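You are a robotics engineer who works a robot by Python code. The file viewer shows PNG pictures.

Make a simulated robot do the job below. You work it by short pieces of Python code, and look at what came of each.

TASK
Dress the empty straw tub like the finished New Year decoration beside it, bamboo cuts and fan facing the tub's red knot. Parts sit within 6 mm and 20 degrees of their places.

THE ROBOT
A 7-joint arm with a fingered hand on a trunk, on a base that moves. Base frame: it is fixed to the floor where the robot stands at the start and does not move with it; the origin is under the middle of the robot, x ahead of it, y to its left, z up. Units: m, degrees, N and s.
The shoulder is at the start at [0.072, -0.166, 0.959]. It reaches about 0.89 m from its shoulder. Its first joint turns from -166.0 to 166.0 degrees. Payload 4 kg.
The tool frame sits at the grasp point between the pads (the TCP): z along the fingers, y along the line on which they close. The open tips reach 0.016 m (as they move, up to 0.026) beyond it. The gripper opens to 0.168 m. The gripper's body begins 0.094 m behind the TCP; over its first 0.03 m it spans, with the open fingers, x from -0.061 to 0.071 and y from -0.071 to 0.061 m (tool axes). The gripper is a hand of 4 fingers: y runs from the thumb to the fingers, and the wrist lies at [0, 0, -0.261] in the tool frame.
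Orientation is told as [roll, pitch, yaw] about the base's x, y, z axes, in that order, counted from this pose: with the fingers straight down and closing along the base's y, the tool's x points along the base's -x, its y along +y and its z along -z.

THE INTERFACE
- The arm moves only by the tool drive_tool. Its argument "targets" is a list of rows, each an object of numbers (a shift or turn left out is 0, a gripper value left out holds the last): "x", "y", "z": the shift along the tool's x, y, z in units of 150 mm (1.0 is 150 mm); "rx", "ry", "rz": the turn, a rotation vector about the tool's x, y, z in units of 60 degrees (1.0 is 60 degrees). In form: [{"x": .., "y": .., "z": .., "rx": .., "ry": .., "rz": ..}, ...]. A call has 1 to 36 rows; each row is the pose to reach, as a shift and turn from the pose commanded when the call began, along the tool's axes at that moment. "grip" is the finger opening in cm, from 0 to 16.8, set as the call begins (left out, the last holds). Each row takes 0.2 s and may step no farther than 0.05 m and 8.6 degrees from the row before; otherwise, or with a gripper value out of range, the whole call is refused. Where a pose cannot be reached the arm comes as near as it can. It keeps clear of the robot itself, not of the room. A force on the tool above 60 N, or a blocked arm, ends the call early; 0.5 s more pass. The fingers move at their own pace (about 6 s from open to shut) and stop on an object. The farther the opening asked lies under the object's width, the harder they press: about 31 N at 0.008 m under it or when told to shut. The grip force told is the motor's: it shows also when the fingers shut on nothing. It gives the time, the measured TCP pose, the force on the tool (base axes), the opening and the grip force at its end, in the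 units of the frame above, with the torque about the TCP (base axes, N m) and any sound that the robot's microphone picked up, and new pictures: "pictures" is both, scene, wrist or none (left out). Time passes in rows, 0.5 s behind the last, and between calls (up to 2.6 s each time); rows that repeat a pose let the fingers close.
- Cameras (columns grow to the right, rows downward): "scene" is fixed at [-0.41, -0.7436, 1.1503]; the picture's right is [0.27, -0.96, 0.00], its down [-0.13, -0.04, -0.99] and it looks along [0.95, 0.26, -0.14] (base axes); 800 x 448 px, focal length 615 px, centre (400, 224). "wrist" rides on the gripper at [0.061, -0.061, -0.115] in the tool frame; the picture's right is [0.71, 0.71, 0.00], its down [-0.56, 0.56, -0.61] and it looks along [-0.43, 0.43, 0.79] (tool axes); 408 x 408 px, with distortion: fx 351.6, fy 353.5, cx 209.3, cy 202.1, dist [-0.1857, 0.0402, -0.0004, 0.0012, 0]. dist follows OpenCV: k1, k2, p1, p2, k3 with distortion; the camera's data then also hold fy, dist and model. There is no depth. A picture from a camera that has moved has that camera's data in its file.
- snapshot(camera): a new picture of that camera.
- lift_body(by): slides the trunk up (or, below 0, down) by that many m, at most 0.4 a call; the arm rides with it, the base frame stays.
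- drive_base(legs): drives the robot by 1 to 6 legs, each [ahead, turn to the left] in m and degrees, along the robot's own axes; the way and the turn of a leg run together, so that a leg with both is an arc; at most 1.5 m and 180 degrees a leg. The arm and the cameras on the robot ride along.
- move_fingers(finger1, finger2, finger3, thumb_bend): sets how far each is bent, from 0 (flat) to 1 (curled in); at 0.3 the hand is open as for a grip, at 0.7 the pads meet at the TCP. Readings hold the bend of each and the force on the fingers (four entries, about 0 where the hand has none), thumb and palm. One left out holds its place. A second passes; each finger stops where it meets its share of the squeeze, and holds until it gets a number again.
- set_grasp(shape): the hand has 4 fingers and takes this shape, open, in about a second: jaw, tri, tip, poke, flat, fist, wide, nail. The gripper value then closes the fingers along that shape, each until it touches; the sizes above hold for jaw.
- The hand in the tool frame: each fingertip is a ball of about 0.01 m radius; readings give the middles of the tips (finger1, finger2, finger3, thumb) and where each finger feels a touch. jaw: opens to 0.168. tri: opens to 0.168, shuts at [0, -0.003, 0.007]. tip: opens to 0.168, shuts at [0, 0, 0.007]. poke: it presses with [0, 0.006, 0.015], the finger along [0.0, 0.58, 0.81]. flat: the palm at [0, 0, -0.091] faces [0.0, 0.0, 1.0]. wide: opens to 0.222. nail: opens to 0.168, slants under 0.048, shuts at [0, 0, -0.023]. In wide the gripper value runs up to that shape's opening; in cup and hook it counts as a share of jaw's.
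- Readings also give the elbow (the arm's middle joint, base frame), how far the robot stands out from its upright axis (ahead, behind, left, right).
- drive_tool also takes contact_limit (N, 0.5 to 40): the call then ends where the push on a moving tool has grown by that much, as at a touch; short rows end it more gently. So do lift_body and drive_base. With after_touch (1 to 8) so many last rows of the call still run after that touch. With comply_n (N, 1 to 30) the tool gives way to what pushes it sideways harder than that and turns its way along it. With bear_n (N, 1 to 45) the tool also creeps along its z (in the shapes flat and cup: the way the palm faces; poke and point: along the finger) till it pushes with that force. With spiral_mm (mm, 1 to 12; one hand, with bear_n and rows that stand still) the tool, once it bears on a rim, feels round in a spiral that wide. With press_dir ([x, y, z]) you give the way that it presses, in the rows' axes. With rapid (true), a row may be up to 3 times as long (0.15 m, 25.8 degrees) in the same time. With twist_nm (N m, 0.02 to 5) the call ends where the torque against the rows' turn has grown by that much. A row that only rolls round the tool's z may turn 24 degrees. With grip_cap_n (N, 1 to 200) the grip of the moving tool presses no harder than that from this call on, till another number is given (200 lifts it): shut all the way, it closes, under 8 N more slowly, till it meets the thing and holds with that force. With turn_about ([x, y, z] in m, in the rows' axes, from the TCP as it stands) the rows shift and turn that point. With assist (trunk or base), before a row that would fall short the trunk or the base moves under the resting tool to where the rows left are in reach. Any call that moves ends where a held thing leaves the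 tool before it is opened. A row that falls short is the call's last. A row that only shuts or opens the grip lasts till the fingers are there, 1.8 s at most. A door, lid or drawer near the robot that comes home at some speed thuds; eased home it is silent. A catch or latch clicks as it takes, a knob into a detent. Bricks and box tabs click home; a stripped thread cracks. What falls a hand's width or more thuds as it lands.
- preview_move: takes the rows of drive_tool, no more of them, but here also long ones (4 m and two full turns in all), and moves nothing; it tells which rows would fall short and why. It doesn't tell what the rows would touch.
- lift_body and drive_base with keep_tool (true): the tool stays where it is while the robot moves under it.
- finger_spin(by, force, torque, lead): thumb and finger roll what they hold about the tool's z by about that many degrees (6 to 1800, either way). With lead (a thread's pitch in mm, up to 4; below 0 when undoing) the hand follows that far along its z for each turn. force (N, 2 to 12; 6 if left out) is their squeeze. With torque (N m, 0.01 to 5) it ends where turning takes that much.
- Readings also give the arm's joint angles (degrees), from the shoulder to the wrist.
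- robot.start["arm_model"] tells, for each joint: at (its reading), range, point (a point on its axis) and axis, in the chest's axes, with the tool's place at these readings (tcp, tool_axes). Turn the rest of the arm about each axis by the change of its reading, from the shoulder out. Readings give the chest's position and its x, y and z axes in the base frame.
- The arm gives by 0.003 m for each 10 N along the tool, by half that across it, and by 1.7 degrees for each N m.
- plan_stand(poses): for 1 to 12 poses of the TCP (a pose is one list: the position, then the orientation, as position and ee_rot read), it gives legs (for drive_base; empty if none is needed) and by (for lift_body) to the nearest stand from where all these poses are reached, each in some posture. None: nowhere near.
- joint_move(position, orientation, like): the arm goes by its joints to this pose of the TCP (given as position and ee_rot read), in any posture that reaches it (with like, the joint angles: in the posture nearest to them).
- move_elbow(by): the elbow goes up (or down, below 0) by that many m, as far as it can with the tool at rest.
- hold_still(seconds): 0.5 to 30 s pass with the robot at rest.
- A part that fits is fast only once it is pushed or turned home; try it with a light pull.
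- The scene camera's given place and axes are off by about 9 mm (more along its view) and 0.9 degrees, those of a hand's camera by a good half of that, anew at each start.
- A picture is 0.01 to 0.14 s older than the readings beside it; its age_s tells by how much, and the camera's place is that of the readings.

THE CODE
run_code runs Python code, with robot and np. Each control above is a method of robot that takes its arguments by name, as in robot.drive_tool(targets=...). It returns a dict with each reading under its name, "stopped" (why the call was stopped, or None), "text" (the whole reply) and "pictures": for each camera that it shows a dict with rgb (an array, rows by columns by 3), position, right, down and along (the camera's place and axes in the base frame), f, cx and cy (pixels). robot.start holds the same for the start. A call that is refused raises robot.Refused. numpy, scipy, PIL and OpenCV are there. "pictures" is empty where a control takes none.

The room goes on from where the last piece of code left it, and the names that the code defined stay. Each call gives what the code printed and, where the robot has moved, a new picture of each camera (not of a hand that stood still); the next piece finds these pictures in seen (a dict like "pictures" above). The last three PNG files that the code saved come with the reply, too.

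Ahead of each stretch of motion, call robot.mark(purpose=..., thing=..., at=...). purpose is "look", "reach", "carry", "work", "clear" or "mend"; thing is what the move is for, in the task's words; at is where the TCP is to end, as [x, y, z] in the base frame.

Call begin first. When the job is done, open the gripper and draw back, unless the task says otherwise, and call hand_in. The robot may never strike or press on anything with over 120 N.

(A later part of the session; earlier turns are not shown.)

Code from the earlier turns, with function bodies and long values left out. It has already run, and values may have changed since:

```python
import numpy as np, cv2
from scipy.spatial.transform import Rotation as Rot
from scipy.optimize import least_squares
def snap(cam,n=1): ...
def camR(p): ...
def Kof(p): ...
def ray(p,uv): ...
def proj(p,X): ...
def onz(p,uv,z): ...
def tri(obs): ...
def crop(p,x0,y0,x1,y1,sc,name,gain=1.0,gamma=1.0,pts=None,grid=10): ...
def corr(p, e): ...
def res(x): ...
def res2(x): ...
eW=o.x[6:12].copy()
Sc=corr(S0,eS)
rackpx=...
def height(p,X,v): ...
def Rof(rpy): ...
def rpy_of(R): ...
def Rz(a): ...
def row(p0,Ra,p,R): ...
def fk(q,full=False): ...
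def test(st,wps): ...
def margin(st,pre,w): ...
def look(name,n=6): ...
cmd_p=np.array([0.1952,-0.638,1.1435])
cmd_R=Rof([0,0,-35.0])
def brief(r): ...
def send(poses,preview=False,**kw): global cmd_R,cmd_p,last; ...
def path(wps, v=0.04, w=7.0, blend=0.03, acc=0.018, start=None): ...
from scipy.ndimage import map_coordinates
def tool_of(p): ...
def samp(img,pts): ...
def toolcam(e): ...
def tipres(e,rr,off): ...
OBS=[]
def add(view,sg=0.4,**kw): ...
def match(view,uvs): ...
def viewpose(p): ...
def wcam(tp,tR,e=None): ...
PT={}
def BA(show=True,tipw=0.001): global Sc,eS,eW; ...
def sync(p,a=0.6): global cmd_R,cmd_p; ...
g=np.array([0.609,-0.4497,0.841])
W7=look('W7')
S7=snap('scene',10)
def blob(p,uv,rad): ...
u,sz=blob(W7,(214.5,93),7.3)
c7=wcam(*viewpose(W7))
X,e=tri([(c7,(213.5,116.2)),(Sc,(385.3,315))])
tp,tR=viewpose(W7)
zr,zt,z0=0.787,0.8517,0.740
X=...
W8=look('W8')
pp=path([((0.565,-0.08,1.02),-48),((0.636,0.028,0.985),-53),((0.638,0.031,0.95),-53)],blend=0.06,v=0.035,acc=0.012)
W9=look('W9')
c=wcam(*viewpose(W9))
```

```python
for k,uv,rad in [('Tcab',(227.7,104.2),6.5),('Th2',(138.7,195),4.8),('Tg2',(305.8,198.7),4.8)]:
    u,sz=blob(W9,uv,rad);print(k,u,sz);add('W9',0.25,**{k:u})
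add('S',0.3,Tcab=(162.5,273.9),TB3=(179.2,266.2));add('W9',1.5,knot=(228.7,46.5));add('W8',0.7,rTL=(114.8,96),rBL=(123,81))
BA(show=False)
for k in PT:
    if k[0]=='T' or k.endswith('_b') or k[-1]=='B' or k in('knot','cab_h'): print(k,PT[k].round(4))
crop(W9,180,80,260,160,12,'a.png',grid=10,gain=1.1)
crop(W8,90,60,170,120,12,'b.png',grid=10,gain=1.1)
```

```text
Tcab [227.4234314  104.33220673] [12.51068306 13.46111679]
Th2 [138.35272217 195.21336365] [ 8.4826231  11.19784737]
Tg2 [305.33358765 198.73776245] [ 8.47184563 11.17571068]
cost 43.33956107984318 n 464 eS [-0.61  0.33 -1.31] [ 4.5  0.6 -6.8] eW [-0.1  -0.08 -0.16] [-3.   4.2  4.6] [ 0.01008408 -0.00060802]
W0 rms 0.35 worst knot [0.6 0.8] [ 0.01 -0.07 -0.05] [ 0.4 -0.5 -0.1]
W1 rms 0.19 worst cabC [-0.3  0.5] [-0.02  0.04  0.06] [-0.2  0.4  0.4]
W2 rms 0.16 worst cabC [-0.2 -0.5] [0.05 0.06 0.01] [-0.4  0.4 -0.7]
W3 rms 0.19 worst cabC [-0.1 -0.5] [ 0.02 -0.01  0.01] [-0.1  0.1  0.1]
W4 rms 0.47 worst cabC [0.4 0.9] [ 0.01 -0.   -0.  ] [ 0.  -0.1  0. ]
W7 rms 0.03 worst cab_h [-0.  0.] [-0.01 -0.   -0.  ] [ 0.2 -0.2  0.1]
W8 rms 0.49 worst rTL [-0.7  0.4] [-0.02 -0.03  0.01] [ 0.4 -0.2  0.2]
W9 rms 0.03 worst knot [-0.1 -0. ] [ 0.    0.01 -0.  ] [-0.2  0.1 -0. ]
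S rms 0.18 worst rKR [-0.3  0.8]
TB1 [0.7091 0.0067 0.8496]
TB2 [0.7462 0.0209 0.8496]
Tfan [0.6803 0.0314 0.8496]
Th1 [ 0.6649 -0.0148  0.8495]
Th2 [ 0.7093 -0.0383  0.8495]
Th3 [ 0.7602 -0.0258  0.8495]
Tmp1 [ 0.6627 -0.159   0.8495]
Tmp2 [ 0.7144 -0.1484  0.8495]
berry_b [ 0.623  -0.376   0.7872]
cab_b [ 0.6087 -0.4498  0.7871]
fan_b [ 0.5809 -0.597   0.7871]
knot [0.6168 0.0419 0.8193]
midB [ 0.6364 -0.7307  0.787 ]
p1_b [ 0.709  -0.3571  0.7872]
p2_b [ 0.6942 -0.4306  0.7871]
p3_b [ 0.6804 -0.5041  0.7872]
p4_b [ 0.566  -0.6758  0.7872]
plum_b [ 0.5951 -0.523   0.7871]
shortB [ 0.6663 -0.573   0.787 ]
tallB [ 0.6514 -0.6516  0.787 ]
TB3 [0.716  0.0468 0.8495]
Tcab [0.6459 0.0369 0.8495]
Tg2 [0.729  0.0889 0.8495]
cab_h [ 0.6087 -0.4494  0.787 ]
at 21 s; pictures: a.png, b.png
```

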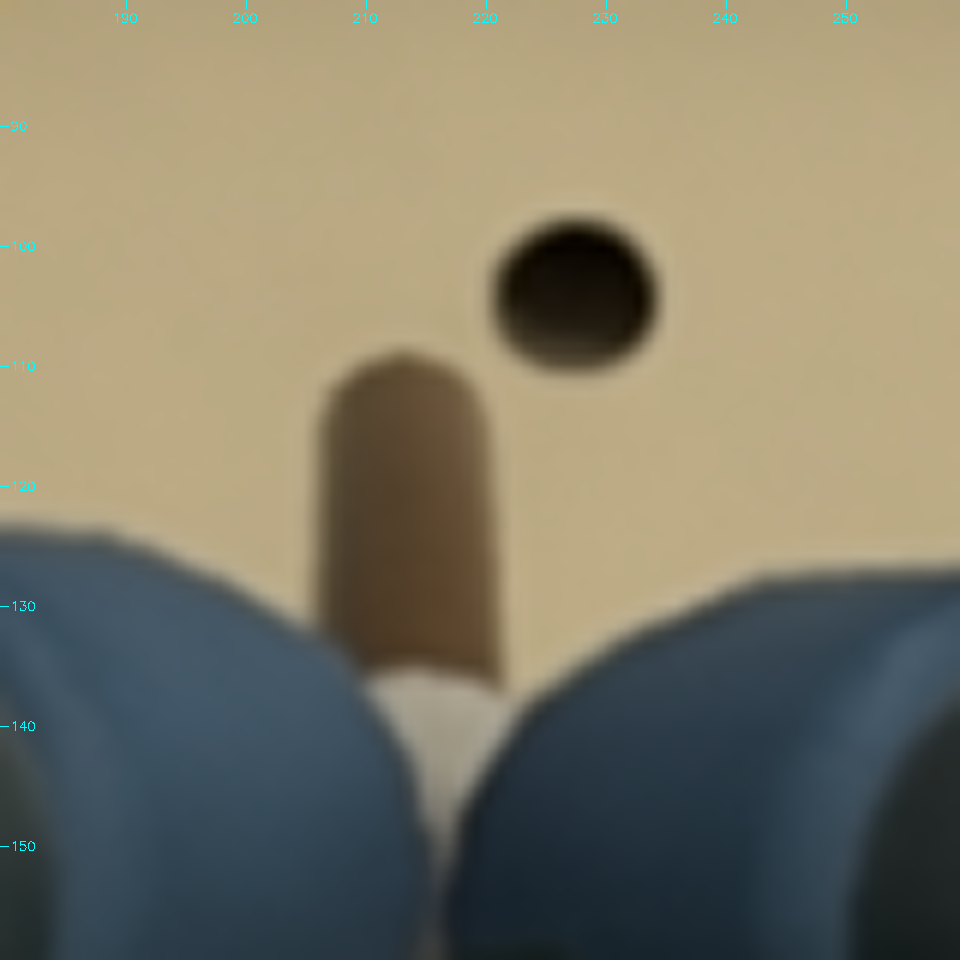

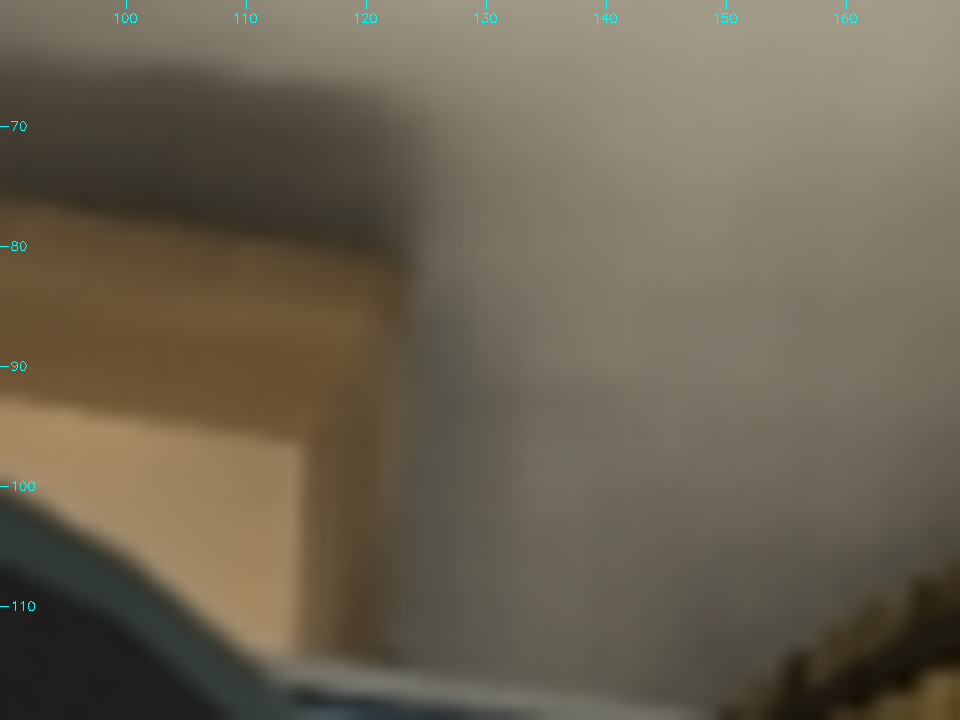

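```python
zt=0.8497
def intool(uv,z):
    c=toolcam(eW);v=ray(c,uv);return c['position']+v*(z-c['position'][2])/v[2]
def cam(p): return wcam(*viewpose(p))
sh=intool((213.2,116.5),0.062);print(sh,intool((213.2,110.3),0.068))
tp,tR=viewpose(W9);H=onz(cam(W9),(227.42,104.33),zt);d=H-(tp+tR@sh);print(H,d)
Rc=Rof([0,0,-53])
t1=cmd_p+[d[0],d[1],d[2]+0.006+0.004]
r=send(path([(t1+[0,0,0.008],Rc),(t1,Rc)],v=0.012,acc=0.008))
W10=look('W10');sync(W10,0.1)
tp,tR=viewpose(W10);X=tp+tR@sh;print(X)
crop(W10,180,80,260,160,12,'a.png',grid=10,gain=1.1,pts=proj(cam(W10),[[X[0]+0.0043*np.cos(a),X[1]+0.0043*np.sin(a),zt] for a in np.arange(0,6.28,0.3)]))
```

```text
[-0.00060319 -0.00117692  0.062     ] [ 0.00013016 -0.00186968  0.068     ]
[0.64603535 0.03677711 0.8497    ] [ 0.00944254  0.00805181 -0.03735984]
t 22.6 stop None pos [0.6476, 0.038, 0.9217] rot [-0.1, -0.1, -52.9] F [0.5, 0.0, 0.2] T [0.01, -0.02, 0.0] gap 0.02 gf 14.2 ff [11.0, 8.5, 11.1, 0.0, 9.4, 0.0] 
   tips [[0.0127, -0.0004, 0.004], [0.0003, 0.0123, 0.0039], [-0.0131, -0.0001, 0.0046], [0.0, -0.0149, 0.0046]] q [-15.5, -73.1, 18.6, 112.0, 0.1, 49.6, 16.3] trunk [-0.588, 0.002]
   extra {'touch': [[0.0068, -0.0009, 0.0015], [-0.0001, 0.006, 0.0017], [-0.0071, -0.0008, 0.0015], [-0.0001, -0.0093, 0.0029]], "joints allow a turn about the tool's z of": [160.0, -190.0]}
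   meas-cmd mm [ 0.2 -1.  -0.9] deg [-0.14  0.02  0.1 ]
sync d [ 0.3 -0.7 -0.5] [-0.15  0.04  0.13]
[0.6464611  0.03739532 0.86033946]
at 23 s; pictures: scene, wrist, a.png
```

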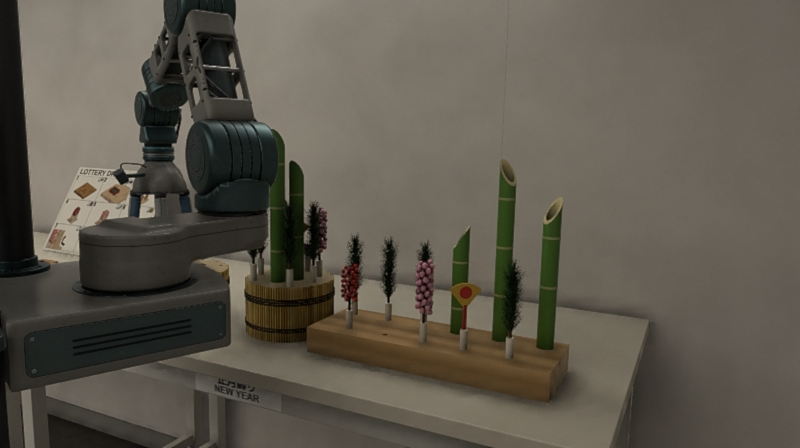

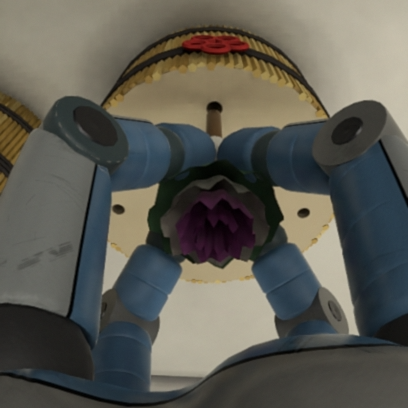

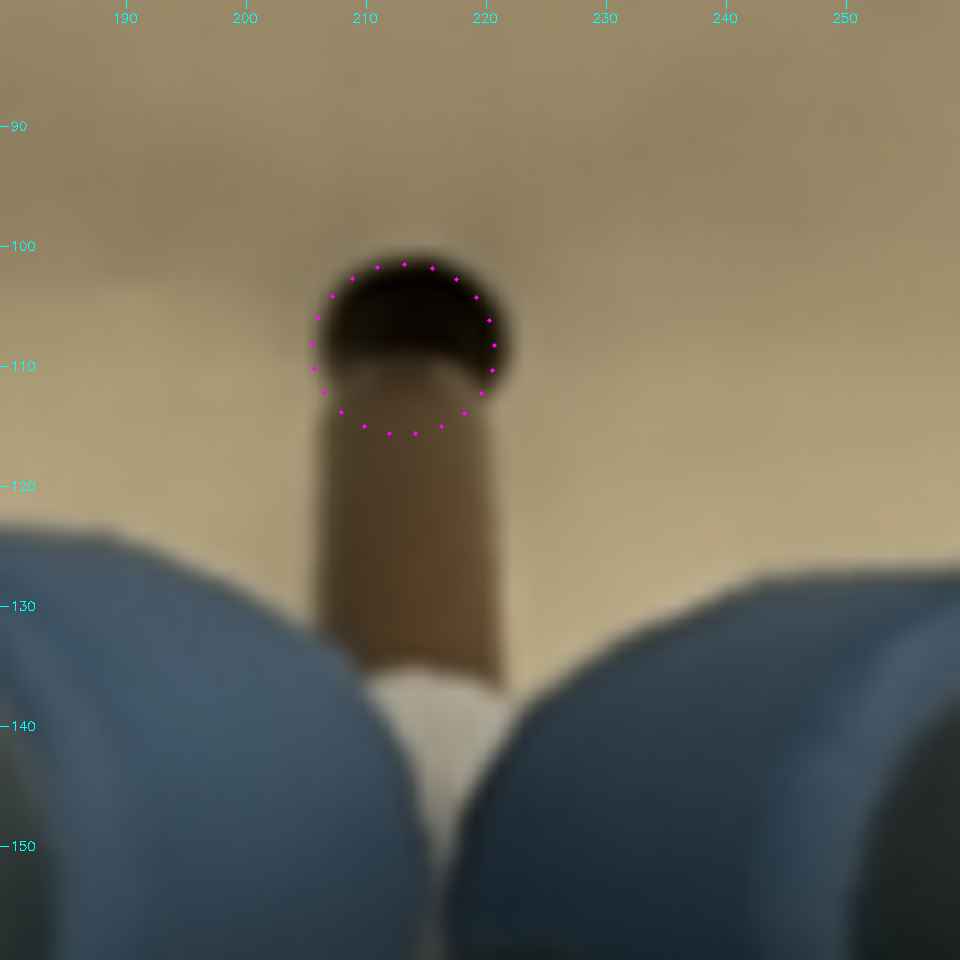

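```python
for k,uv,rad in [('Th2',(118.5,209.5),5),('Tg2',(303.3,212.7),5)]:
    u,sz=blob(W10,uv,rad);print(k,u,sz);add('W10',0.25,**{k:u})
add('W10',0.3,Tcab=(214.1,107.9))
t2=cmd_p+[-0.0002,0.0006,0]
zs=np.linspace(t2[2],0.8765,11)[1:]
r=send([(np.r_[t2[:2],z],Rc) for z in zs],contact_limit=6)
W11=look('W11')
crop(W11,0,0,408,408,3,'a.png',grid=20,gain=1.3)
```

```text
Th2 [118.03837585 208.91461182] [ 9.48243237 12.15019035]
Tg2 [303.09893799 212.60263062] [ 9.18188953 12.58337307]
t 25.1 stop None pos [0.6458, 0.038, 0.8768] rot [0.0, -0.2, -52.9] F [1.6, -2.1, 2.7] T [-0.02, -0.01, -0.02] gap 0.02 gf 14.1 ff [11.2, 9.1, 12.0, 0.0, 8.9, 0.0] 
   tips [[0.0127, -0.0004, 0.004], [0.0003, 0.0123, 0.0039], [-0.0131, -0.0001, 0.0046], [0.0, -0.0149, 0.0046]] q [-13.2, -75.9, 25.6, 112.3, 0.3, 42.2, 16.9] trunk [-0.588, 0.002]
   extra {'touch': [[0.0071, 0.0004, 0.0012], [0.0003, 0.0046, 0.0022], [-0.0068, -0.0002, 0.0031], [0.0, -0.0087, 0.0027]], "joints allow a turn about the tool's z of": [150.0, -190.0]}
   meas-cmd mm [-1.4 -1.5  0.3] deg [-0.16 -0.12  0.1 ]
at 25 s; pictures: scene, wrist, a.png
```

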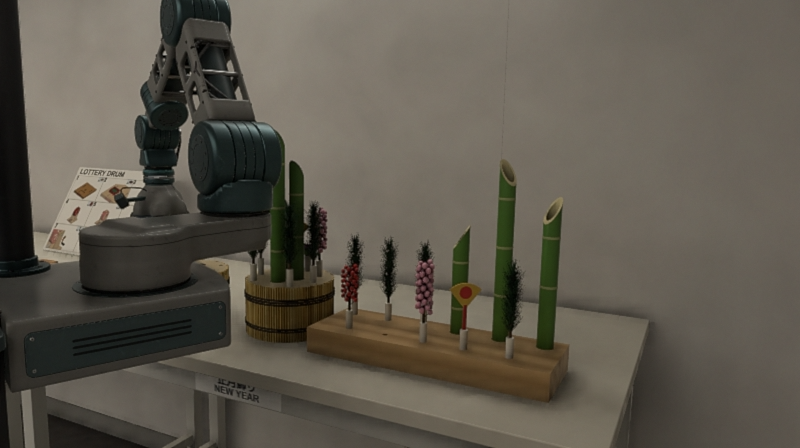

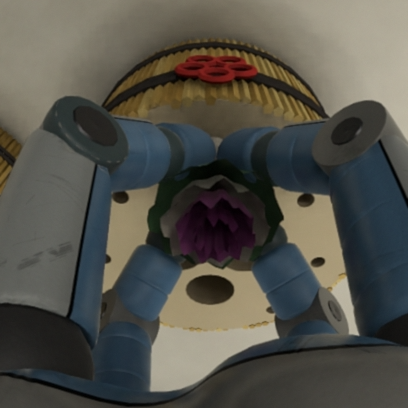

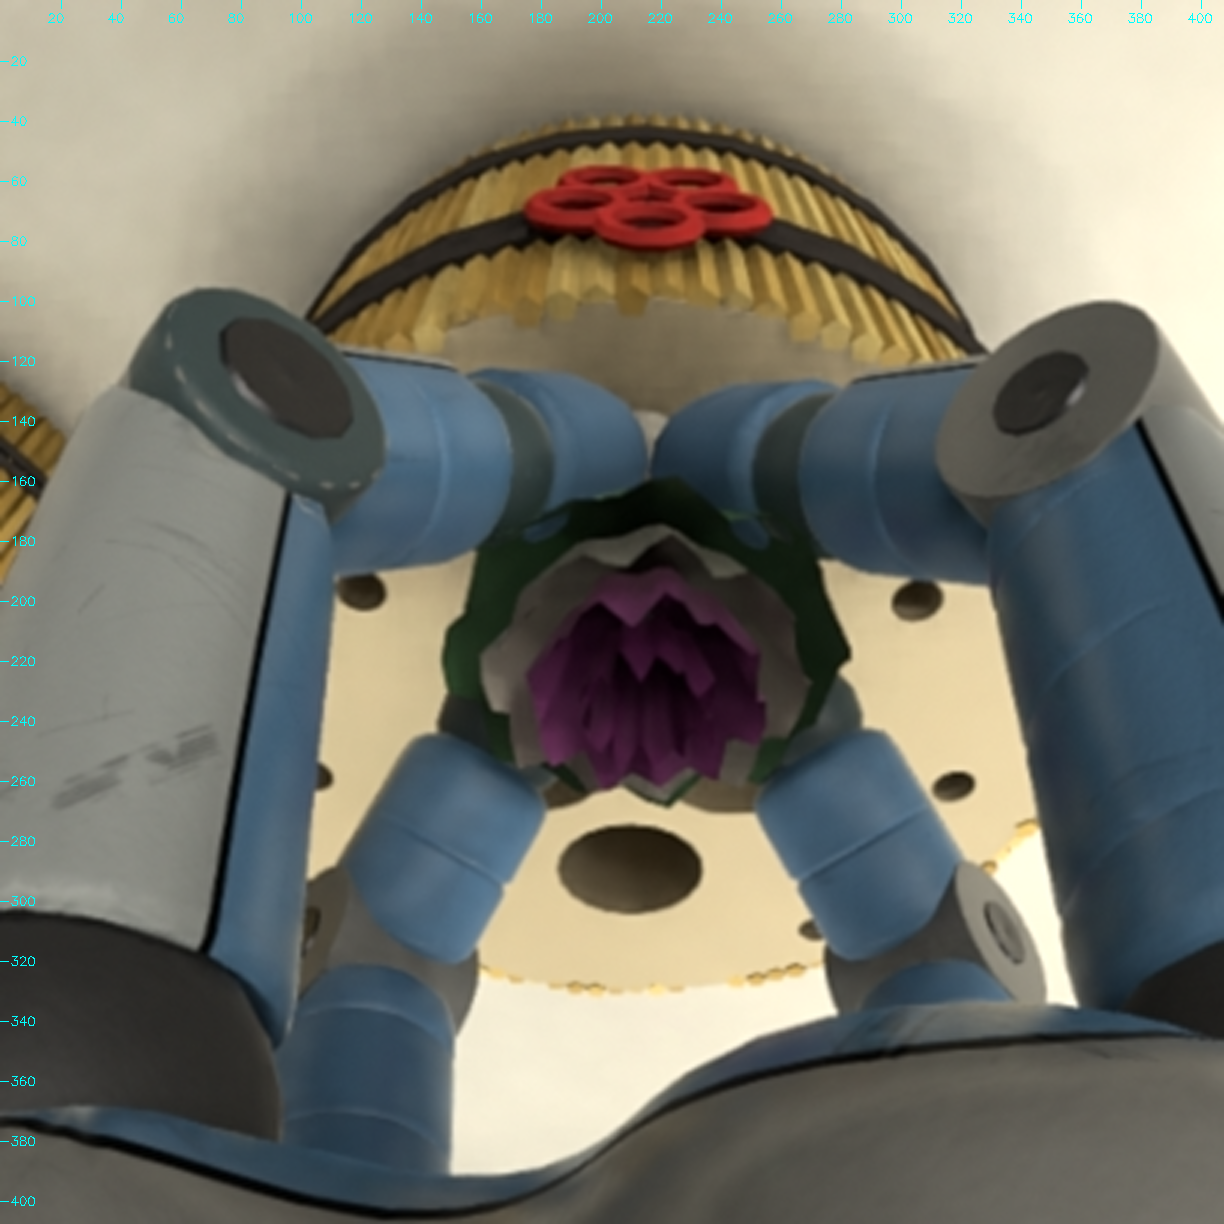

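```python
for k,uv,rad in [('Th1',(120.5,196.5),7),('Tg1',(305.5,199.7),7),('Tg2',(317.7,261.5),5.8),('TB2',(210,289.3),19)]:
    u,sz=blob(W11,uv,rad);print(k,u,sz);add('W11',0.3 if k!='TB2' else 1.0,**{k:u})
robot.mark(purpose='clear',thing='ornamental cabbage',at=[0.647,0.039,0.99])
p0=cmd_p.copy()
r=send([(p0,Rc)],grip=6.0)
r=send(path([(p0+[0,0,0.115],Rc)],v=0.035,acc=0.012))
W12=look('W12');sync(W12,0.15)
crop(W12,0,0,408,408,3,'a.png',grid=20,gain=1.1)
```

```text
Th1 [120.3337326  196.96000671] [12.20667553 16.26660538]
Tg1 [305.23727417 199.88166809] [13.06459999 17.5007267 ]
Tg2 [317.43289185 261.70681763] [ 9.4109602  14.32535553]
TB2 [209.61268616 289.30065918] [29.71360207 48.02109146]
t 26.8 stop None pos [0.6458, 0.0383, 0.8766] rot [0.0, -0.1, -52.9] F [0.7, 0.0, 0.0] T [0.0, 0.04, 0.0] gap 0.0595 gf 0.0 ff [0.0, 0.1, 0.0, 0.0, 0.0, 0.0] 
   tips [[0.0392, 0.0009, 0.0073], [0.0005, 0.0391, 0.0078], [-0.0391, -0.0001, 0.0063], [0.0, -0.0392, 0.0071]] q [-13.2, -75.8, 25.6, 112.3, 0.1, 42.3, 16.8] trunk [-0.589, 0.001]
   extra {'mean force': [0.07, -0.32, 0.29], "joints allow a turn about the tool's z of": [160.0, -190.0]}
   meas-cmd mm [-1.4 -1.2  0.1] deg [-0.08 -0.06  0.1 ]
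t 28.5 stop None pos [0.6455, 0.0399, 0.9904] rot [0.0, -0.1, -52.9] F [0.5, 0.1, 0.7] T [-0.01, 0.0, -0.01] gap 0.0602 gf 0.1 ff [0.1, 0.0, 0.1, 0.0, 0.1, 0.0] 
   tips [[0.0392, 0.0009, 0.0073], [0.0005, 0.0391, 0.0078], [-0.0391, -0.0001, 0.0063], [0.0005, -0.0405, 0.0057]] q [-15.2, -73.6, 11.9, 106.1, 0.2, 62.2, 16.5] trunk [-0.589, 0.001]
   extra {"joints allow a turn about the tool's z of": [160.0, -190.0]}
   meas-cmd mm [-1.7  0.4 -1.1] deg [-0.08 -0.06  0.1 ]
sync d [-0.7 -0.  -0.9] [-0.11  0.01  0.15]
at 28 s; pictures: scene, wrist, a.png
```

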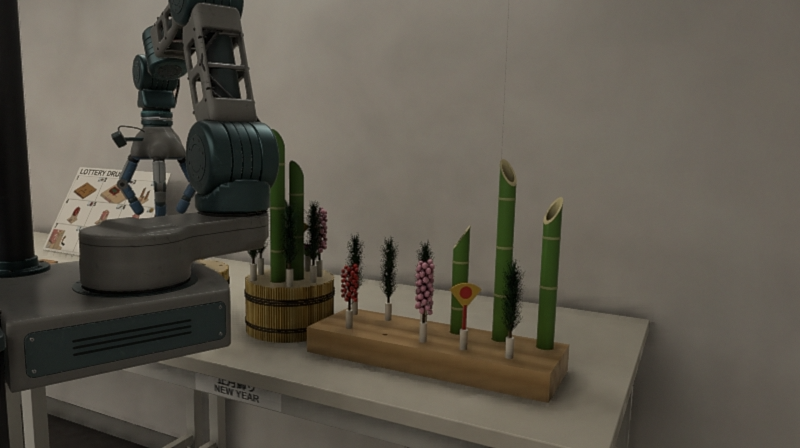

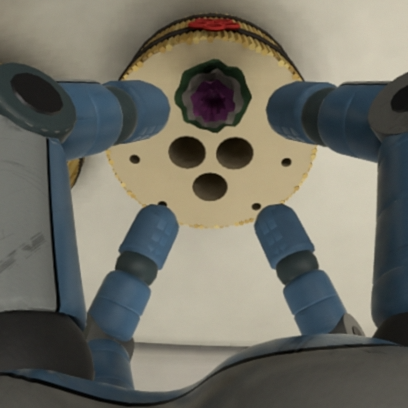

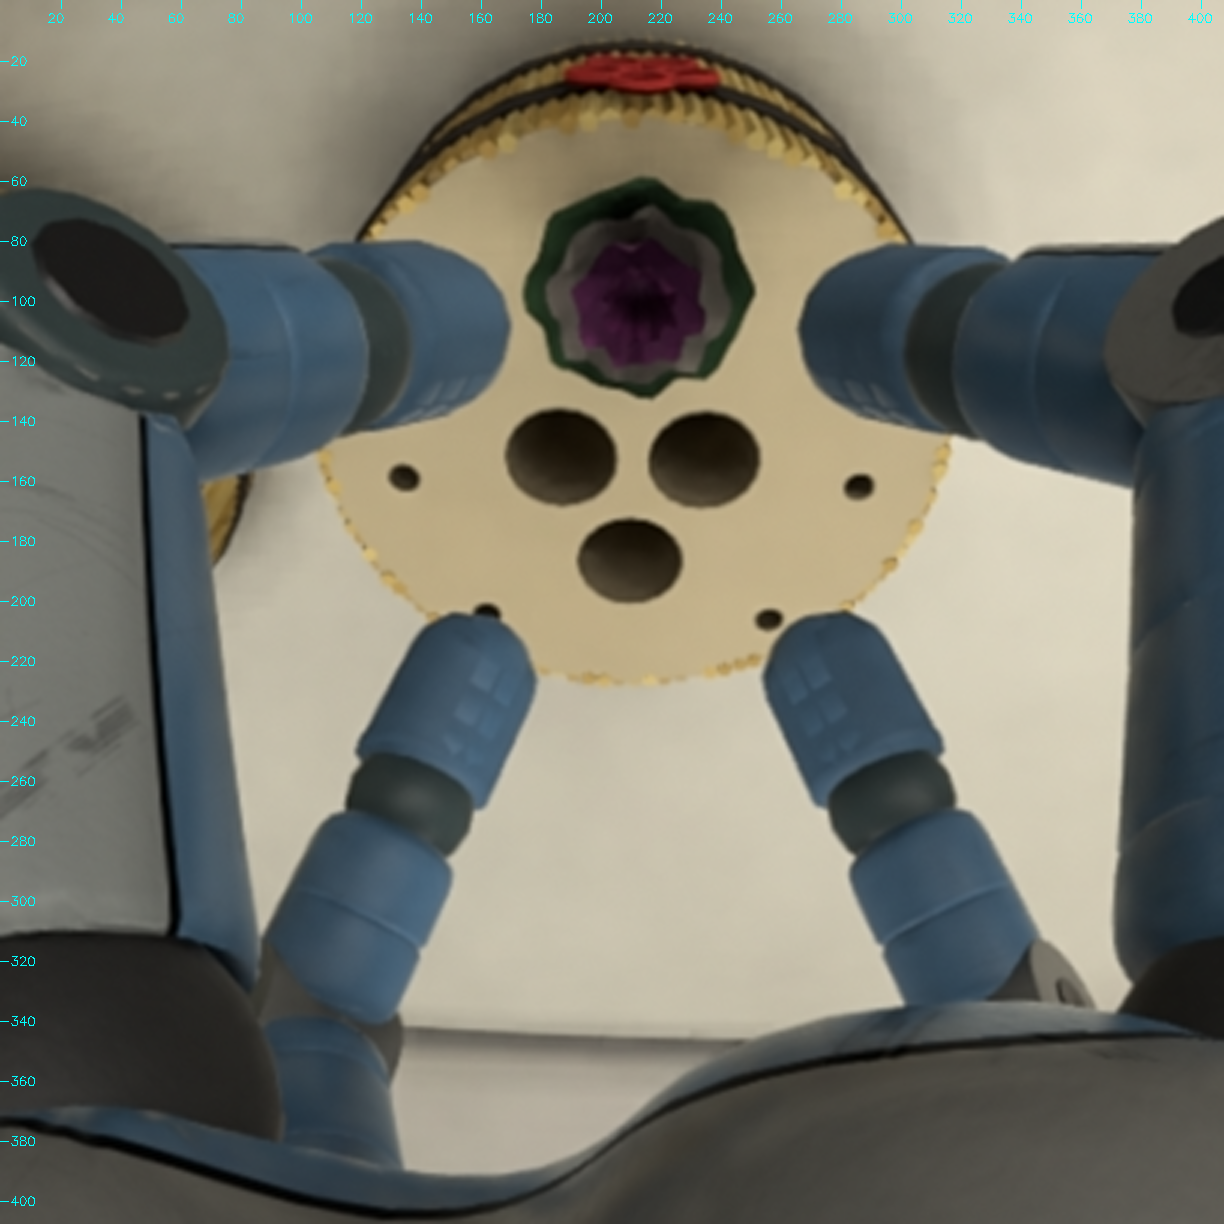

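```python
def hole(p,X,rad,ang=None,c=None):
    # fit a circle on the plane z=X[2] to the dark->light edge; returns centre, radius, pixel of centre
    c=c or cam(p);a=p['avg'].mean(2);X=np.array(X,float)
    an=np.radians(np.arange(0,360,7.5) if ang is None else np.array(ang,float))
    for it in range(3):
        w=0.003 if it==0 else 0.0015
        rr=np.arange(max(rad-w,0.001),rad+w,0.00003);E=[]
        for t in an:
            P=X+rr[:,None]*[np.cos(t),np.sin(t),0];q=proj(c,P);v=map_coordinates(a,[q[:,1],q[:,0]],order=3,mode='nearest',prefilter=False)
            E.append(P[np.argmax(np.gradient(v))])
        E=np.array(E)
        o=least_squares(lambda x:np.r_[np.linalg.norm(E[:,:2]-x[:2],axis=1)-x[2],(x[2]-rad)*(0 if ang is None else 3)],np.r_[X[:2],rad],loss='cauchy',f_scale=0.0003,x_scale=0.001)
        X[:2]=o.x[:2]
        if ang is None: rad=o.x[2]
    return X,o.x[2],proj(c,X),np.median(abs(o.fun))
PT['Tg3']=onz(cam(W12),(256,206),zt)
for k in ['TB1','TB2','TB3','Th2','Tg2','Tg3']:
    X,rad,u,e=hole(W12,PT[k],0.015 if 'B' in k else 0.0043);print(k,X.round(4),round(rad,5),u.round(2),e);add('W12',0.2,**{k:u})
OBS[:]=[o for o in OBS if not(o[0]=='W11' and o[1]=='TB2')]
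X,rad,u,e=hole(W11,PT['TB2'],0.015);print(X,rad,u);add('W11',0.3,TB2=u)
BA(show=False)
for k in sorted(PT):
    if k[0]=='T' or k.endswith('_b') or k[-1]=='B' or k in('knot','cab_h','fanL','fanR','fanD'): print(k,PT[k].round(4))
zt=PT['Tcab'][2]
C=np.mean([PT[k] for k in('Th2','Tg2')],0);U=PT['Tcab']-PT['TB2'];U/=np.linalg.norm(U);Vv=np.cross([0,0,1],U)
print('knot dir',np.degrees(np.arctan2(U[1],U[0])))
for k in sorted(PT):
    if k[0]=='T' or k=='knot': print(k,round((PT[k]-C)@U,4),round((PT[k]-C)@Vv,4))
MOD={}
for k,(uv,v) in {'p1':((253,279.5),200),'p2':((260.4,273.6),197),'p3':((289,285.6),203),'p4':((313,281.7),201),'plum':((318.7,275.8),207),'cab':((307,270.5),243.5),'tall':((277.4,280.8),128.5),'mid':((296.3,278.5),159.5)}.items():
    X=onz(Sc,uv,zt); MOD[k]=(X,height(Sc,X,v));print('model',k,X.round(4),'h',round(height(Sc,X,v)-zt,4))
for k,n in [('berry','berry_b'),('plum','plum_b'),('fan','fan_b'),('pine4','p4_b'),('pine1','p1_b'),('pine2','p2_b'),('pine3','p3_b'),('short','shortB'),('mid','midB'),('tall','tallB')]:
    print(k,round(height(Sc,PT[n],rackpx[k][1])-zr,4))
```

```text
TB1 [0.7105 0.0074 0.8496] 0.01544 [186.54 152.42] 6.225399205562164e-05
TB2 [0.7478 0.0217 0.8496] 0.01539 [209.52 186.93] 6.093429926513037e-05
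TB3 [0.7166 0.0468 0.8495] 0.01541 [234.23 153.37] 6.0276944964403334e-05
Th2 [ 0.7105 -0.0379  0.8495] 0.00429 [134.28 158.91] 3.098818230140143e-05
Tg2 [0.7304 0.0898 0.8495] 0.00417 [285.87 161.94] 3.081655665488226e-05
Tg3 [0.7749 0.0616 0.8497] 0.00411 [255.87 206.15] 3.041772443365242e-05
[0.74729399 0.0217896  0.84960369] 0.015471311452414024 [209.57156189 290.02826405]
cost 47.15878468729337 n 510 eS [-0.61  0.33 -1.3 ] [ 4.5  0.6 -6.7] eW [-0.12 -0.08 -0.14] [-3.   4.1  4.6] [ 0.01008976 -0.00063398]
W0 rms 0.35 worst knot [0.7 0.8] [ 0.02 -0.08 -0.06] [ 0.5 -0.5 -0. ]
W1 rms 0.19 worst cabC [-0.3  0.5] [-0.02  0.05  0.06] [-0.2  0.4  0.3]
W10 rms 0.11 worst Tcab [-0.1  0.2] [-0.01  0.01  0.02] [ 0.  -0.3 -0.1]
W11 rms 0.06 worst Tg2 [-0.1  0.1] [ 0.01 -0.   -0.01] [-0.  -0.1 -0.1]
W12 rms 0.02 worst Tg2 [-0. -0.] [-0.    0.02 -0.  ] [-0.3 -0.1 -0.2]
W2 rms 0.15 worst cabC [-0.2 -0.5] [0.05 0.06 0.01] [-0.5  0.4 -0.7]
W3 rms 0.19 worst cabC [-0.1 -0.5] [ 0.02 -0.01  0.01] [-0.1  0.1  0.1]
W4 rms 0.48 worst cabC [0.4 0.9] [ 0.01 -0.   -0.  ] [ 0.1 -0.1  0. ]
W7 rms 0.03 worst cab_h [-0.  0.] [-0.01 -0.01 -0.  ] [ 0.2 -0.2  0.1]
W8 rms 0.5 worst rTL [-0.7  0.5] [-0.02 -0.04  0.01] [ 0.4 -0.2  0.2]
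W9 rms 0.11 worst knot [-0.2  0.1] [ 0.02 -0.02 -0.  ] [0.  0.7 0.4]
S rms 0.18 worst rKR [-0.3  0.8]
TB1 [0.7101 0.0074 0.8493]
TB2 [0.7474 0.0216 0.8494]
TB3 [0.7162 0.0467 0.8494]
Tcab [0.6464 0.0376 0.8492]
Tfan [0.6815 0.0322 0.8494]
Tg1 [0.6813 0.0804 0.8493]
Tg2 [0.7301 0.0897 0.8493]
Tg3 [0.7747 0.0615 0.8493]
Th1 [ 0.667  -0.0137  0.8492]
Th2 [ 0.71   -0.0379  0.8493]
Th3 [ 0.7615 -0.0251  0.8493]
Tmp1 [ 0.6636 -0.1585  0.8493]
Tmp2 [ 0.7154 -0.148   0.8493]
berry_b [ 0.6232 -0.376   0.7872]
cab_b [ 0.6088 -0.4498  0.7871]
cab_h [ 0.6087 -0.4494  0.787 ]
fanD [ 0.5797 -0.5979  0.886 ]
fanL [ 0.5702 -0.5716  0.891 ]
fanR [ 0.592  -0.6222  0.8907]
fan_b [ 0.5809 -0.597   0.7871]
knot [0.6173 0.0425 0.8192]
midB [ 0.6363 -0.7307  0.787 ]
p1_b [ 0.7091 -0.357   0.7871]
p2_b [ 0.6943 -0.4306  0.7871]
p3_b [ 0.6804 -0.5041  0.7871]
p4_b [ 0.566  -0.6758  0.7871]
plum_b [ 0.5952 -0.523   0.787 ]
shortB [ 0.6663 -0.573   0.787 ]
tallB [ 0.6514 -0.6516  0.787 ]
knot dir 171.03381415713991
TB1 0.0069 0.0199
TB2 -0.0277 -0.0
TB3 0.007 -0.0199
Tcab 0.0746 -0.0
Tfan 0.0391 -0.0002
Tg1 0.0468 -0.0478
Tg2 0.0001 -0.0646
Tg3 -0.0485 -0.0437
Th1 0.0462 0.0474
Th2 -0.0001 0.0646
Th3 -0.0489 0.0439
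Tmp1 0.027 0.191
Tmp2 -0.0225 0.1725
knot 0.1041 -0.0004
model p1 [ 0.6668 -0.1567  0.8492] h 0.16
model p2 [ 0.7175 -0.1462  0.8492] h 0.1605
model p3 [ 0.6475 -0.2443  0.8492] h 0.1605
model p4 [ 0.6921 -0.2751  0.8492] h 0.1615
model plum [ 0.7423 -0.2663  0.8492] h 0.1435
model cab [ 0.7782 -0.2243  0.8492] h 0.059
model tall [ 0.6741 -0.2065  0.8492] h 0.2995
model mid [ 0.7047 -0.2332  0.8492] h 0.24
berry 0.1222
plum 0.1465
fan 0.1156
pine4 0.1646
pine1 0.1651
pine2 0.1646
pine3 0.1641
short 0.199
mid 0.261
tall 0.321
at 28 s; pictures: none, as the robot has not moved
```

```python
print('model sleeves',[round(height(Sc,MOD[k][0],v)-zt,4) for k,v in [('p1',263.3),('p3',268.2),('p4',264.8),('plum',259.6)]])
HT={'cab':0.062,'fan':0.116,'berry':0.122,'plum':0.146,'p':0.162,'short':0.178,'mid':0.240,'tall':0.300}
RAD={'cab':0.0235,'fan':0.006,'berry':0.016,'plum':0.016,'p':0.014,'short':0.0148,'mid':0.0148,'tall':0.0148}
OB={}
def setob(name,kind,X,face=None,extra=0):
    OB[name]=(kind,np.array(X,float),face,extra)
Cm=(MOD['p2'][0]+MOD['p4'][0])/2-[0.002,0.001,0];Um=Rz(-11.1)[:,0];Vm=Rz(-11.1)[:,1]
slots={'Tcab':'cab','Tfan':'fan','Th1':'berry','Tg1':'plum','Th2':'p','Tg2':'p','Th3':'p','Tg3':'p','TB1':'short','TB3':'mid','TB2':'tall'}
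for k,kind in slots.items(): setob('M'+k,kind,Cm+Um*((PT[k]-C)@U)+Vm*((PT[k]-C)@Vv),-11.1)
for k,kind in [('berry','berry'),('plum','plum'),('p1','p'),('p2','p'),('p3','p'),('p4','p')]: setob(k,kind,PT[k+'_b'])
setob('fan','fan',PT['fan_b'],203.3);setob('cab','cab',PT['Tcab'])
for k,f in [('short',100),('mid',125),('tall',230)]: setob(k,k,PT[k+'B'],f,0.021)
def sdcyl(P,xy,r,z0,z1):
    dr=np.linalg.norm(P[:,:2]-xy,axis=1)-r;dz=np.maximum(P[:,2]-z1,z0-P[:,2])
    return np.where((dr>0)&(dz>0),np.hypot(dr,dz),np.maximum(dr,dz))
def sdob(P,o):
    kind,X,face,ex=o;top=X[2]+HT[kind]+ex
    if kind in('short','mid','tall'):
        d=sdcyl(P,X[:2],RAD[kind],X[2],top);f=Rz(face)[:,0];n=f*np.sin(np.radians(55))+[0,0,np.cos(np.radians(55))]
        return np.maximum(d,(P-np.r_[X[:2],top-0.021])@n)
    d=sdcyl(P,X[:2],0.0065,X[2],X[2]+0.06)
    if kind=='fan':
        L=(P-X-[0,0,0.095])@Rz(face);q=np.abs(L)-[0.003,0.028,0.021]
        return np.minimum(d,np.linalg.norm(np.maximum(q,0),axis=1)+np.minimum(q.max(1),0))
    return np.minimum(d,sdcyl(P,X[:2],RAD[kind],X[2]+0.04,top))
def handsph(gap):
    S=[];b=np.array([0.043,-0.099]);t=np.array([gap/2+0.009,0.006]);L1,L2=0.0585,0.06
    D=np.linalg.norm(t-b);a=(L1**2-L2**2+D*D)/2/D;e=(t-b)/D;k=b+e*a+np.array([e[1],-e[0]])*np.sqrt(max(L1**2-a*a,0))
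    for d in[(1,0),(0,1),(-1,0),(0,-1)]:
        for A,B in((b,k),(k,t)):
            for u in np.linspace(0,1,12): q=A+(B-A)*u;S.append([d[0]*q[0],d[1]*q[0],q[1],0.0108])
        S.append([d[0]*k[0],d[1]*k[0],k[1],0.013])
    for an in np.arange(0,6.28,0.26):
        for z,rr in[(-0.105,0.044),(-0.12,0.044),(-0.135,0.044),(-0.16,0.028),(-0.19,0.028),(-0.22,0.035),(-0.26,0.04)]: S.append([rr*np.cos(an),rr*np.sin(an),z,0.012])
    S+=[[0,0,-0.125,0.034],[0.066,-0.066,-0.13,0.024]]
    return np.array(S)
def clear(poses,gap,held=None,skip=(),n=3):
    S=handsph(gap)
    if held is not None:
        for z0_,z1_,r_ in held: S=np.r_[S,[[0,0,z,r_] for z in np.arange(z0_,z1_,0.005)]]
    if len(poses)>1:
        ps=[]
        for (a,Ra),(b,Rb) in zip(poses[:-1],poses[1:]):
            w=Rot.from_matrix(Rb@Ra.T).as_rotvec();m=max(2,int(np.linalg.norm(b-a)/0.006)+1)
            ps+=[(a+(b-a)*u,Rot.from_rotvec(w*u).as_matrix()@Ra) for u in np.linspace(0,1,m)]
        poses=ps
    P=np.concatenate([p+S[:,:3]@R.T for p,R in poses]);rr=np.tile(S[:,3],len(poses))
    out={k:(sdob(P,o)-rr).min() for k,o in OB.items() if k not in skip}
    for k,c_ in(('tub',C+U*0.007),('Mtub',Cm+Um*0.007)):
        if k not in skip: out[k]=(sdcyl(P,c_[:2],0.095,0.74,zt+0.003)-rr).min()
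    return [(k,round(float(v)*1e3,1)) for k,v in sorted(out.items(),key=lambda t:t[1])[:n]]
def vert(X,z,cdir,h=0.12): return [(np.r_[X[:2],z+h],Rof([0,0,cdir+135])),(np.r_[X[:2],z],Rof([0,0,cdir+135]))]
for z in(0.890,0.897):
  for cd,gap in[(113.3,0.024),(113.3,0.03),(108,0.03),(103,0.036)]:
    print(z,cd,gap,clear(vert(PT['fan_b'],z,cd),gap))
print('fan tub',clear(vert(PT['Tfan'],zt+0.108,81),0.03,skip=['fan']))
```

```text
model sleeves [np.float64(0.033), np.float64(0.0345), np.float64(0.0345), np.float64(0.0345)]
0.89 113.3 0.024 [('plum', -6.7), ('p4', -0.3), ('fan', 1.0)]
0.89 113.3 0.03 [('plum', -8.4), ('p4', -2.1), ('fan', 3.2)]
0.89 108 0.03 [('plum', -4.2), ('fan', 1.5), ('p4', 1.7)]
0.89 103 0.036 [('plum', -0.3), ('tall', 1.2), ('fan', 1.6)]
0.897 113.3 0.024 [('plum', -4.2), ('p4', -0.3), ('fan', 1.0)]
0.897 113.3 0.03 [('plum', -4.9), ('p4', -2.1), ('fan', 3.2)]
0.897 108 0.03 [('plum', -1.9), ('fan', 1.5), ('p4', 1.7)]
0.897 103 0.036 [('tall', 1.2), ('fan', 1.6), ('plum', 1.6)]
fan tub [('cab', 29.2), ('tub', 88.2), ('MTh2', 105.7)]
at 28 s; pictures: none, as the robot has not moved
```

```python
OB0=dict(OB)
seq=[('fan','fan','Tfan',None),('berry','berry','Th1',(0.095,0.108)),('plum','plum','Tg1',(0.11,0.128)),('p1','p','Tg2',(0.115,0.135)),('p2','p','Th2',(0.115,0.135)),('p3','p','Tg3',(0.115,0.135)),('p4','p','Th3',(0.115,0.135)),('short','short','TB1',(0.125,0.138)),('mid','mid','TB3',(0.185,0.2)),('tall','tall','TB2',(0.245,0.26))]
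cds=np.arange(0,360,7.5)
for name,kind,slot,hs in seq:
    o=OB.pop(name)
    if hs:
      for h in hs:
        a=[clear(vert(o[1],zr+h+o[3],cd,0.08),0.05,n=1)[0][1] for cd in cds]
        b=[clear(vert(PT[slot],zt+h,cd,0.08),0.042,n=1)[0][1] for cd in cds]
        pk=lambda a:[(float(cds[i]),a[i]) for i in range(len(a)) if a[i]>=a[i-1] and a[i]>a[(i+1)%len(a)]]
        print(name,h,'rack',pk(a),'min',min(a),'\n      tub',pk(b))
    setob(name,kind,PT[slot],171)
OB=dict(OB0)
```

```text
berry 0.095 rack [(30.0, 11.4), (75.0, 2.7), (120.0, 11.4), (165.0, 5.3), (210.0, 11.4), (255.0, 5.3), (300.0, 11.4), (345.0, 5.3)] min -9.2 
      tub [(60.0, 5.6), (150.0, 5.6), (240.0, 5.6), (330.0, 5.6)]
berry 0.108 rack [(30.0, 11.4), (75.0, 5.3), (120.0, 11.4), (165.0, 5.3), (210.0, 11.4), (255.0, 5.3), (300.0, 11.4), (345.0, 5.3)] min -4.3 
      tub [(60.0, 5.6), (150.0, 5.6), (240.0, 5.6), (330.0, 5.6)]
plum 0.11 rack [(37.5, 7.2), (75.0, 4.7), (127.5, 7.2), (165.0, 4.7), (217.5, 7.2), (255.0, 4.7), (307.5, 7.2), (345.0, 4.7)] min -6.1 
      tub [(7.5, 5.7), (97.5, 5.7), (187.5, 5.7), (277.5, 5.7)]
plum 0.128 rack [(30.0, 11.4), (75.0, 7.8), (120.0, 11.4), (165.0, 7.8), (210.0, 11.4), (255.0, 7.8), (307.5, 9.9), (345.0, 7.8)] min -5.0 
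      tub [(7.5, 6.7), (97.5, 6.7), (187.5, 6.7), (277.5, 6.7)]
p1 0.115 rack [(0.0, 14.3), (52.5, -7.2), (75.0, 1.9), (105.0, -3.2), (142.5, -7.2), (180.0, 14.2), (232.5, -7.2), (270.0, 14.2), (322.5, -7.2)] min -15.1 
      tub [(7.5, 6.2), (97.5, 6.2), (187.5, 6.2), (277.5, 6.2)]
p1 0.135 rack [(0.0, 17.0), (45.0, -2.1), (75.0, 1.9), (105.0, 1.4), (135.0, -2.1), (180.0, 17.0), (225.0, -2.1), (270.0, 17.0), (315.0, -2.1)] min -8.2 
      tub [(7.5, 6.2), (97.5, 6.2), (187.5, 6.2), (277.5, 6.2)]
p2 0.115 rack [(82.5, 23.8), (172.5, 23.8), (262.5, 23.8), (352.5, 23.8)] min -15.1 
      tub [(60.0, 7.7), (150.0, 7.7), (240.0, 7.7), (330.0, 7.7)]
p2 0.135 rack [(82.5, 25.1), (172.5, 25.1), (262.5, 25.1), (352.5, 25.1)] min -5.0 
      tub [(60.0, 9.3), (150.0, 9.3), (240.0, 9.3), (330.0, 9.3)]
p3 0.115 rack [(75.0, 20.6), (165.0, 20.6), (255.0, 18.8), (345.0, 20.6)] min -20.9 
      tub [(60.0, 11.0), (150.0, 11.0), (240.0, 11.0), (330.0, 11.0)]
p3 0.135 rack [(75.0, 20.6), (165.0, 20.6), (255.0, 18.8), (345.0, 20.6)] min -11.1 
      tub [(60.0, 11.0), (150.0, 11.0), (240.0, 11.0), (330.0, 11.0)]
p4 0.115 rack [(45.0, 3.5), (82.5, 2.7), (127.5, 10.8), (172.5, 2.7), (217.5, 10.8), (262.5, 2.7), (292.5, 3.6), (352.5, -1.8)] min -34.1 
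      tub [(15.0, 9.8), (105.0, 9.8), (195.0, 9.8), (285.0, 9.8)]
p4 0.135 rack [(45.0, 3.5), (82.5, 2.7), (127.5, 10.8), (172.5, 2.7), (217.5, 10.8), (262.5, 2.7), (292.5, 3.6), (345.0, 1.7)] min -34.1 
      tub [(15.0, 12.0), (105.0, 12.0), (195.0, 12.0), (285.0, 12.0)]
short 0.125 rack [(0.0, 9.4), (67.5, 9.5), (82.5, 9.5), (157.5, 9.5), (172.5, 9.6), (232.5, -0.7), (285.0, 0.4)] min -24.6 
      tub [(22.5, -12.9), (82.5, -9.0), (112.5, -12.9), (172.5, -9.0), (202.5, -12.9), (262.5, -9.0), (292.5, -12.9), (352.5, -9.0)]
short 0.138 rack [(0.0, 9.4), (67.5, 9.5), (82.5, 9.5), (157.5, 9.5), (172.5, 9.6), (232.5, -0.7), (285.0, 0.4)] min -23.0 
      tub [(22.5, -9.1), (75.0, -2.1), (112.5, -9.1), (165.0, -2.1), (202.5, -9.1), (255.0, -2.1), (292.5, -9.1), (345.0, -2.1)]
mid 0.185 rack [(52.5, -0.2), (97.5, 2.6), (172.5, 17.6), (262.5, 17.8), (352.5, 17.9)] min -12.2 
      tub [(0.0, 7.2), (90.0, 7.2), (180.0, 7.2), (270.0, 7.2)]
mid 0.2 rack [(60.0, 8.0), (97.5, 8.9), (165.0, 24.6), (262.5, 24.6), (352.5, 24.6)] min -12.2 
      tub [(15.0, 19.2), (105.0, 19.2), (195.0, 19.2), (285.0, 19.2)]
tall 0.245 rack [(60.0, 303.3), (105.0, 303.9), (172.5, 318.6), (262.5, 318.6), (352.5, 318.6)] min 297.1 
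      tub [(52.5, 2.1), (142.5, 2.1), (232.5, 2.1), (322.5, 2.1)]
tall 0.26 rack [(67.5, 309.6), (105.0, 309.4), (172.5, 322.8), (262.5, 322.8), (352.5, 322.8)] min 302.9 
      tub [(52.5, 8.1), (142.5, 8.1), (232.5, 8.1), (322.5, 8.1)]
at 28 s; pictures: none, as the robot has not moved
```

```python
import itertools
GH={'Th1':(0.10,0.042),'Tg1':(0.122,0.042),'Th2':(0.132,0.038),'Tg2':(0.132,0.038),'Th3':(0.132,0.038),'Tg3':(0.132,0.038),'TB1':(0.139,0.038)}
c4=np.arange(0,90,5.)
PAIR={}
for a,(h,gap) in GH.items():
    for b in list(GH)+['Tfan','Tcab']:
        if a==b: continue
        OB={b:(slots[b],PT[b],171,0)}
        PAIR[a,b]=np.array([clear(vert(PT[a],zt+h,cd,0.06),gap,n=1)[0][1] for cd in c4])
OB=dict(OB0)
best=[]
for o_ in itertools.permutations(GH):
    done=['Tfan','Tcab'];m=[]
    for a in o_:
        v=np.min([PAIR[a,b] for b in done],0);m.append((a,v.max(),c4[v.argmax()]));done.append(a)
    best.append((sorted(x[1] for x in m),m))
best.sort(key=lambda t:t[0],reverse=True)
for b in best[:1]+best[20:21]+best[100:101]: print([(a,float(v),float(c)) for a,v,c in b[1]])
for o_ in [('Th1','Tg1','Tg2','Tg3','Th3','Th2','TB1'),('Th1','Tg1','Tg2','Tg3','TB1','Th2','Th3'),('Th1','Tg1','Tg2','Tg3','Th2','TB1','Th3'),('Th1','Tg1','Tg2','Tg3','Th3','TB1','Th2')]:
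    print([[(a,float(v),float(c)) for a,v,c in b[1]] for b in best if tuple(x[0] for x in b[1])==o_])
for b in list(GH)[:-1]+['Tfan']: print(b,PAIR['TB1',b])
```

```text
[('Th3', 57.5, 70.0), ('Th2', 12.0, 15.0), ('Th1', 6.1, 65.0), ('Tg3', 35.5, 80.0), ('Tg2', 11.1, 60.0), ('Tg1', 6.7, 10.0), ('TB1', -0.2, 80.0)]
[('Tg3', 56.3, 5.0), ('Tg2', 11.1, 60.0), ('Th3', 35.5, 80.0), ('Tg1', 6.7, 10.0), ('Th2', 12.0, 15.0), ('Th1', 6.1, 65.0), ('TB1', -0.2, 80.0)]
[('Th2', 27.6, 35.0), ('Th3', 12.0, 15.0), ('Tg3', 35.5, 80.0), ('Tg2', 11.1, 60.0), ('Th1', 6.1, 65.0), ('TB1', -0.2, 80.0), ('Tg1', 6.7, 10.0)]
[[('Th1', 6.1, 65.0), ('Tg1', 6.7, 10.0), ('Tg2', 7.8, 10.0), ('Tg3', 11.1, 60.0), ('Th3', 35.5, 80.0), ('Th2', -1.5, 85.0), ('TB1', -0.2, 80.0)]]
[[('Th1', 6.1, 65.0), ('Tg1', 6.7, 10.0), ('Tg2', 7.8, 10.0), ('Tg3', 11.1, 60.0), ('TB1', 6.3, 15.0), ('Th2', 0.4, 80.0), ('Th3', -3.2, 35.0)]]
[[('Th1', 6.1, 65.0), ('Tg1', 6.7, 10.0), ('Tg2', 7.8, 10.0), ('Tg3', 11.1, 60.0), ('Th2', 8.9, 60.0), ('TB1', 3.5, 5.0), ('Th3', -3.2, 35.0)]]
[[('Th1', 6.1, 65.0), ('Tg1', 6.7, 10.0), ('Tg2', 7.8, 10.0), ('Tg3', 11.1, 60.0), ('Th3', 35.5, 80.0), ('TB1', 4.0, 45.0), ('Th2', -1.5, 85.0)]]
Th1 [ 2.4  3.5  4.8  6.4  8.3 10.2  9.1  7.2  5.5  4.   2.8  1.9  1.4  1.
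  0.9  0.9  1.2  1.7]
Tg1 [17.2 20.  23.2 26.5 30.  28.6 25.2 21.9 18.9 16.2 14.  12.2 11.  10.5
 10.6 11.4 12.8 14.8]
Th2 [  7.2   4.3   1.1  -2.2  -5.7  -9.4 -13.1 -16.9 -18.6 -19.8 -18.5 -16.8
 -13.   -9.2  -5.6  -2.1   1.2   4.4]
Tg2 [24.3 20.2 16.4 13.2 10.7  9.   8.2  8.4  9.6 11.7 14.6 18.1 22.  26.1
 30.4 34.9 32.9 28.5]
Th3 [ -7.2  -8.8 -10.2 -10.3  -8.9  -7.4  -4.3  -0.5   3.7   7.9  12.1  16.1
  16.4  12.4   8.2   4.   -0.2  -4. ]
Tg3 [ 8.3  9.8 12.1 15.2 18.8 22.8 27.  31.3 35.7 31.2 26.9 22.7 18.7 15.1
 12.   9.7  8.3  7.8]
Tfan [7.2 6.8 6.5 6.3 6.2 6.1 6.1 6.1 6.1 6.1 6.1 6.3 6.7 7.5 8.6 9.6 8.6 7.8]
at 28 s; pictures: none, as the robot has not moved
```

```python
def Y(cd): return Rof([0,0,cd+135])
fc=(PT['fanL']+PT['fanR'])/2;print(fc)
pp=path([((0.555,-0.085,1.01),Y(162)),((0.548,-0.33,1.01),Y(135)),((fc[0],fc[1],0.985),Y(104))],blend=0.1,v=0.045,acc=0.016)
print(len(pp),clear([(cmd_p,cmd_R)]+pp[:10],0.06),clear(pp[9:],0.035),send(pp,preview=True))
robot.mark(purpose='reach',thing='fan',at=[float(fc[0]),float(fc[1]),0.896])
r=send(pp,grip=3.5)
W13=look('W13');sync(W13,0.15);S13=snap('scene',6)
crop(W13,0,0,408,408,3,'a.png',grid=20,gain=1.1,pts=proj(cam(W13),[PT[k] for k in('fanL','fanR','fan_b','p4_b','plum_b','shortB','tallB','midB')]))
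crop(S13,410,120,580,370,5,'b.png',gain=1.6,gamma=0.8)
```

```text
[ 0.58111631 -0.59689706  0.89084538]
18 [('MTg3', 23.7), ('MTB2', 29.8), ('MTh3', 37.6)] [('tall', 1.9), ('short', 31.4), ('plum', 38.2)] every row is in reach
fingertips at the last pose, as now bent (base frame): [[0.6, -0.564, 0.978], [0.613, -0.618, 0.978], [0.56, -0.631, 0.979], [0.546, -0.577, 0.979]]
t 32.7 stop None pos [0.5796, -0.5988, 0.9866] rot [0.0, 0.0, -121.1] F [1.0, 0.5, 0.2] T [0.02, 0.03, 0.0] gap 0.0343 gf 0.1 ff [0.0, 0.0, 0.0, 0.0, 0.0, 0.0] 
   tips [[0.0273, 0.0, 0.0061], [0.0005, 0.0268, 0.0065], [-0.0269, 0.0001, 0.0076], [-0.0004, -0.0267, 0.0072]] q [46.0, -39.9, 13.6, 104.7, 0.0, 61.6, -9.9] trunk [-0.589, 0.001]
   extra {"joints allow a turn about the tool's z of": [190.0, -160.0]}
   meas-cmd mm [-1.5 -1.9  1.6] deg [ 0.   0.  -0.1]
sync d [-0.7 -2.2  2. ] [-0.02 -0.03 -0.07]
at 33 s; pictures: scene, wrist, a.png, b.png
```

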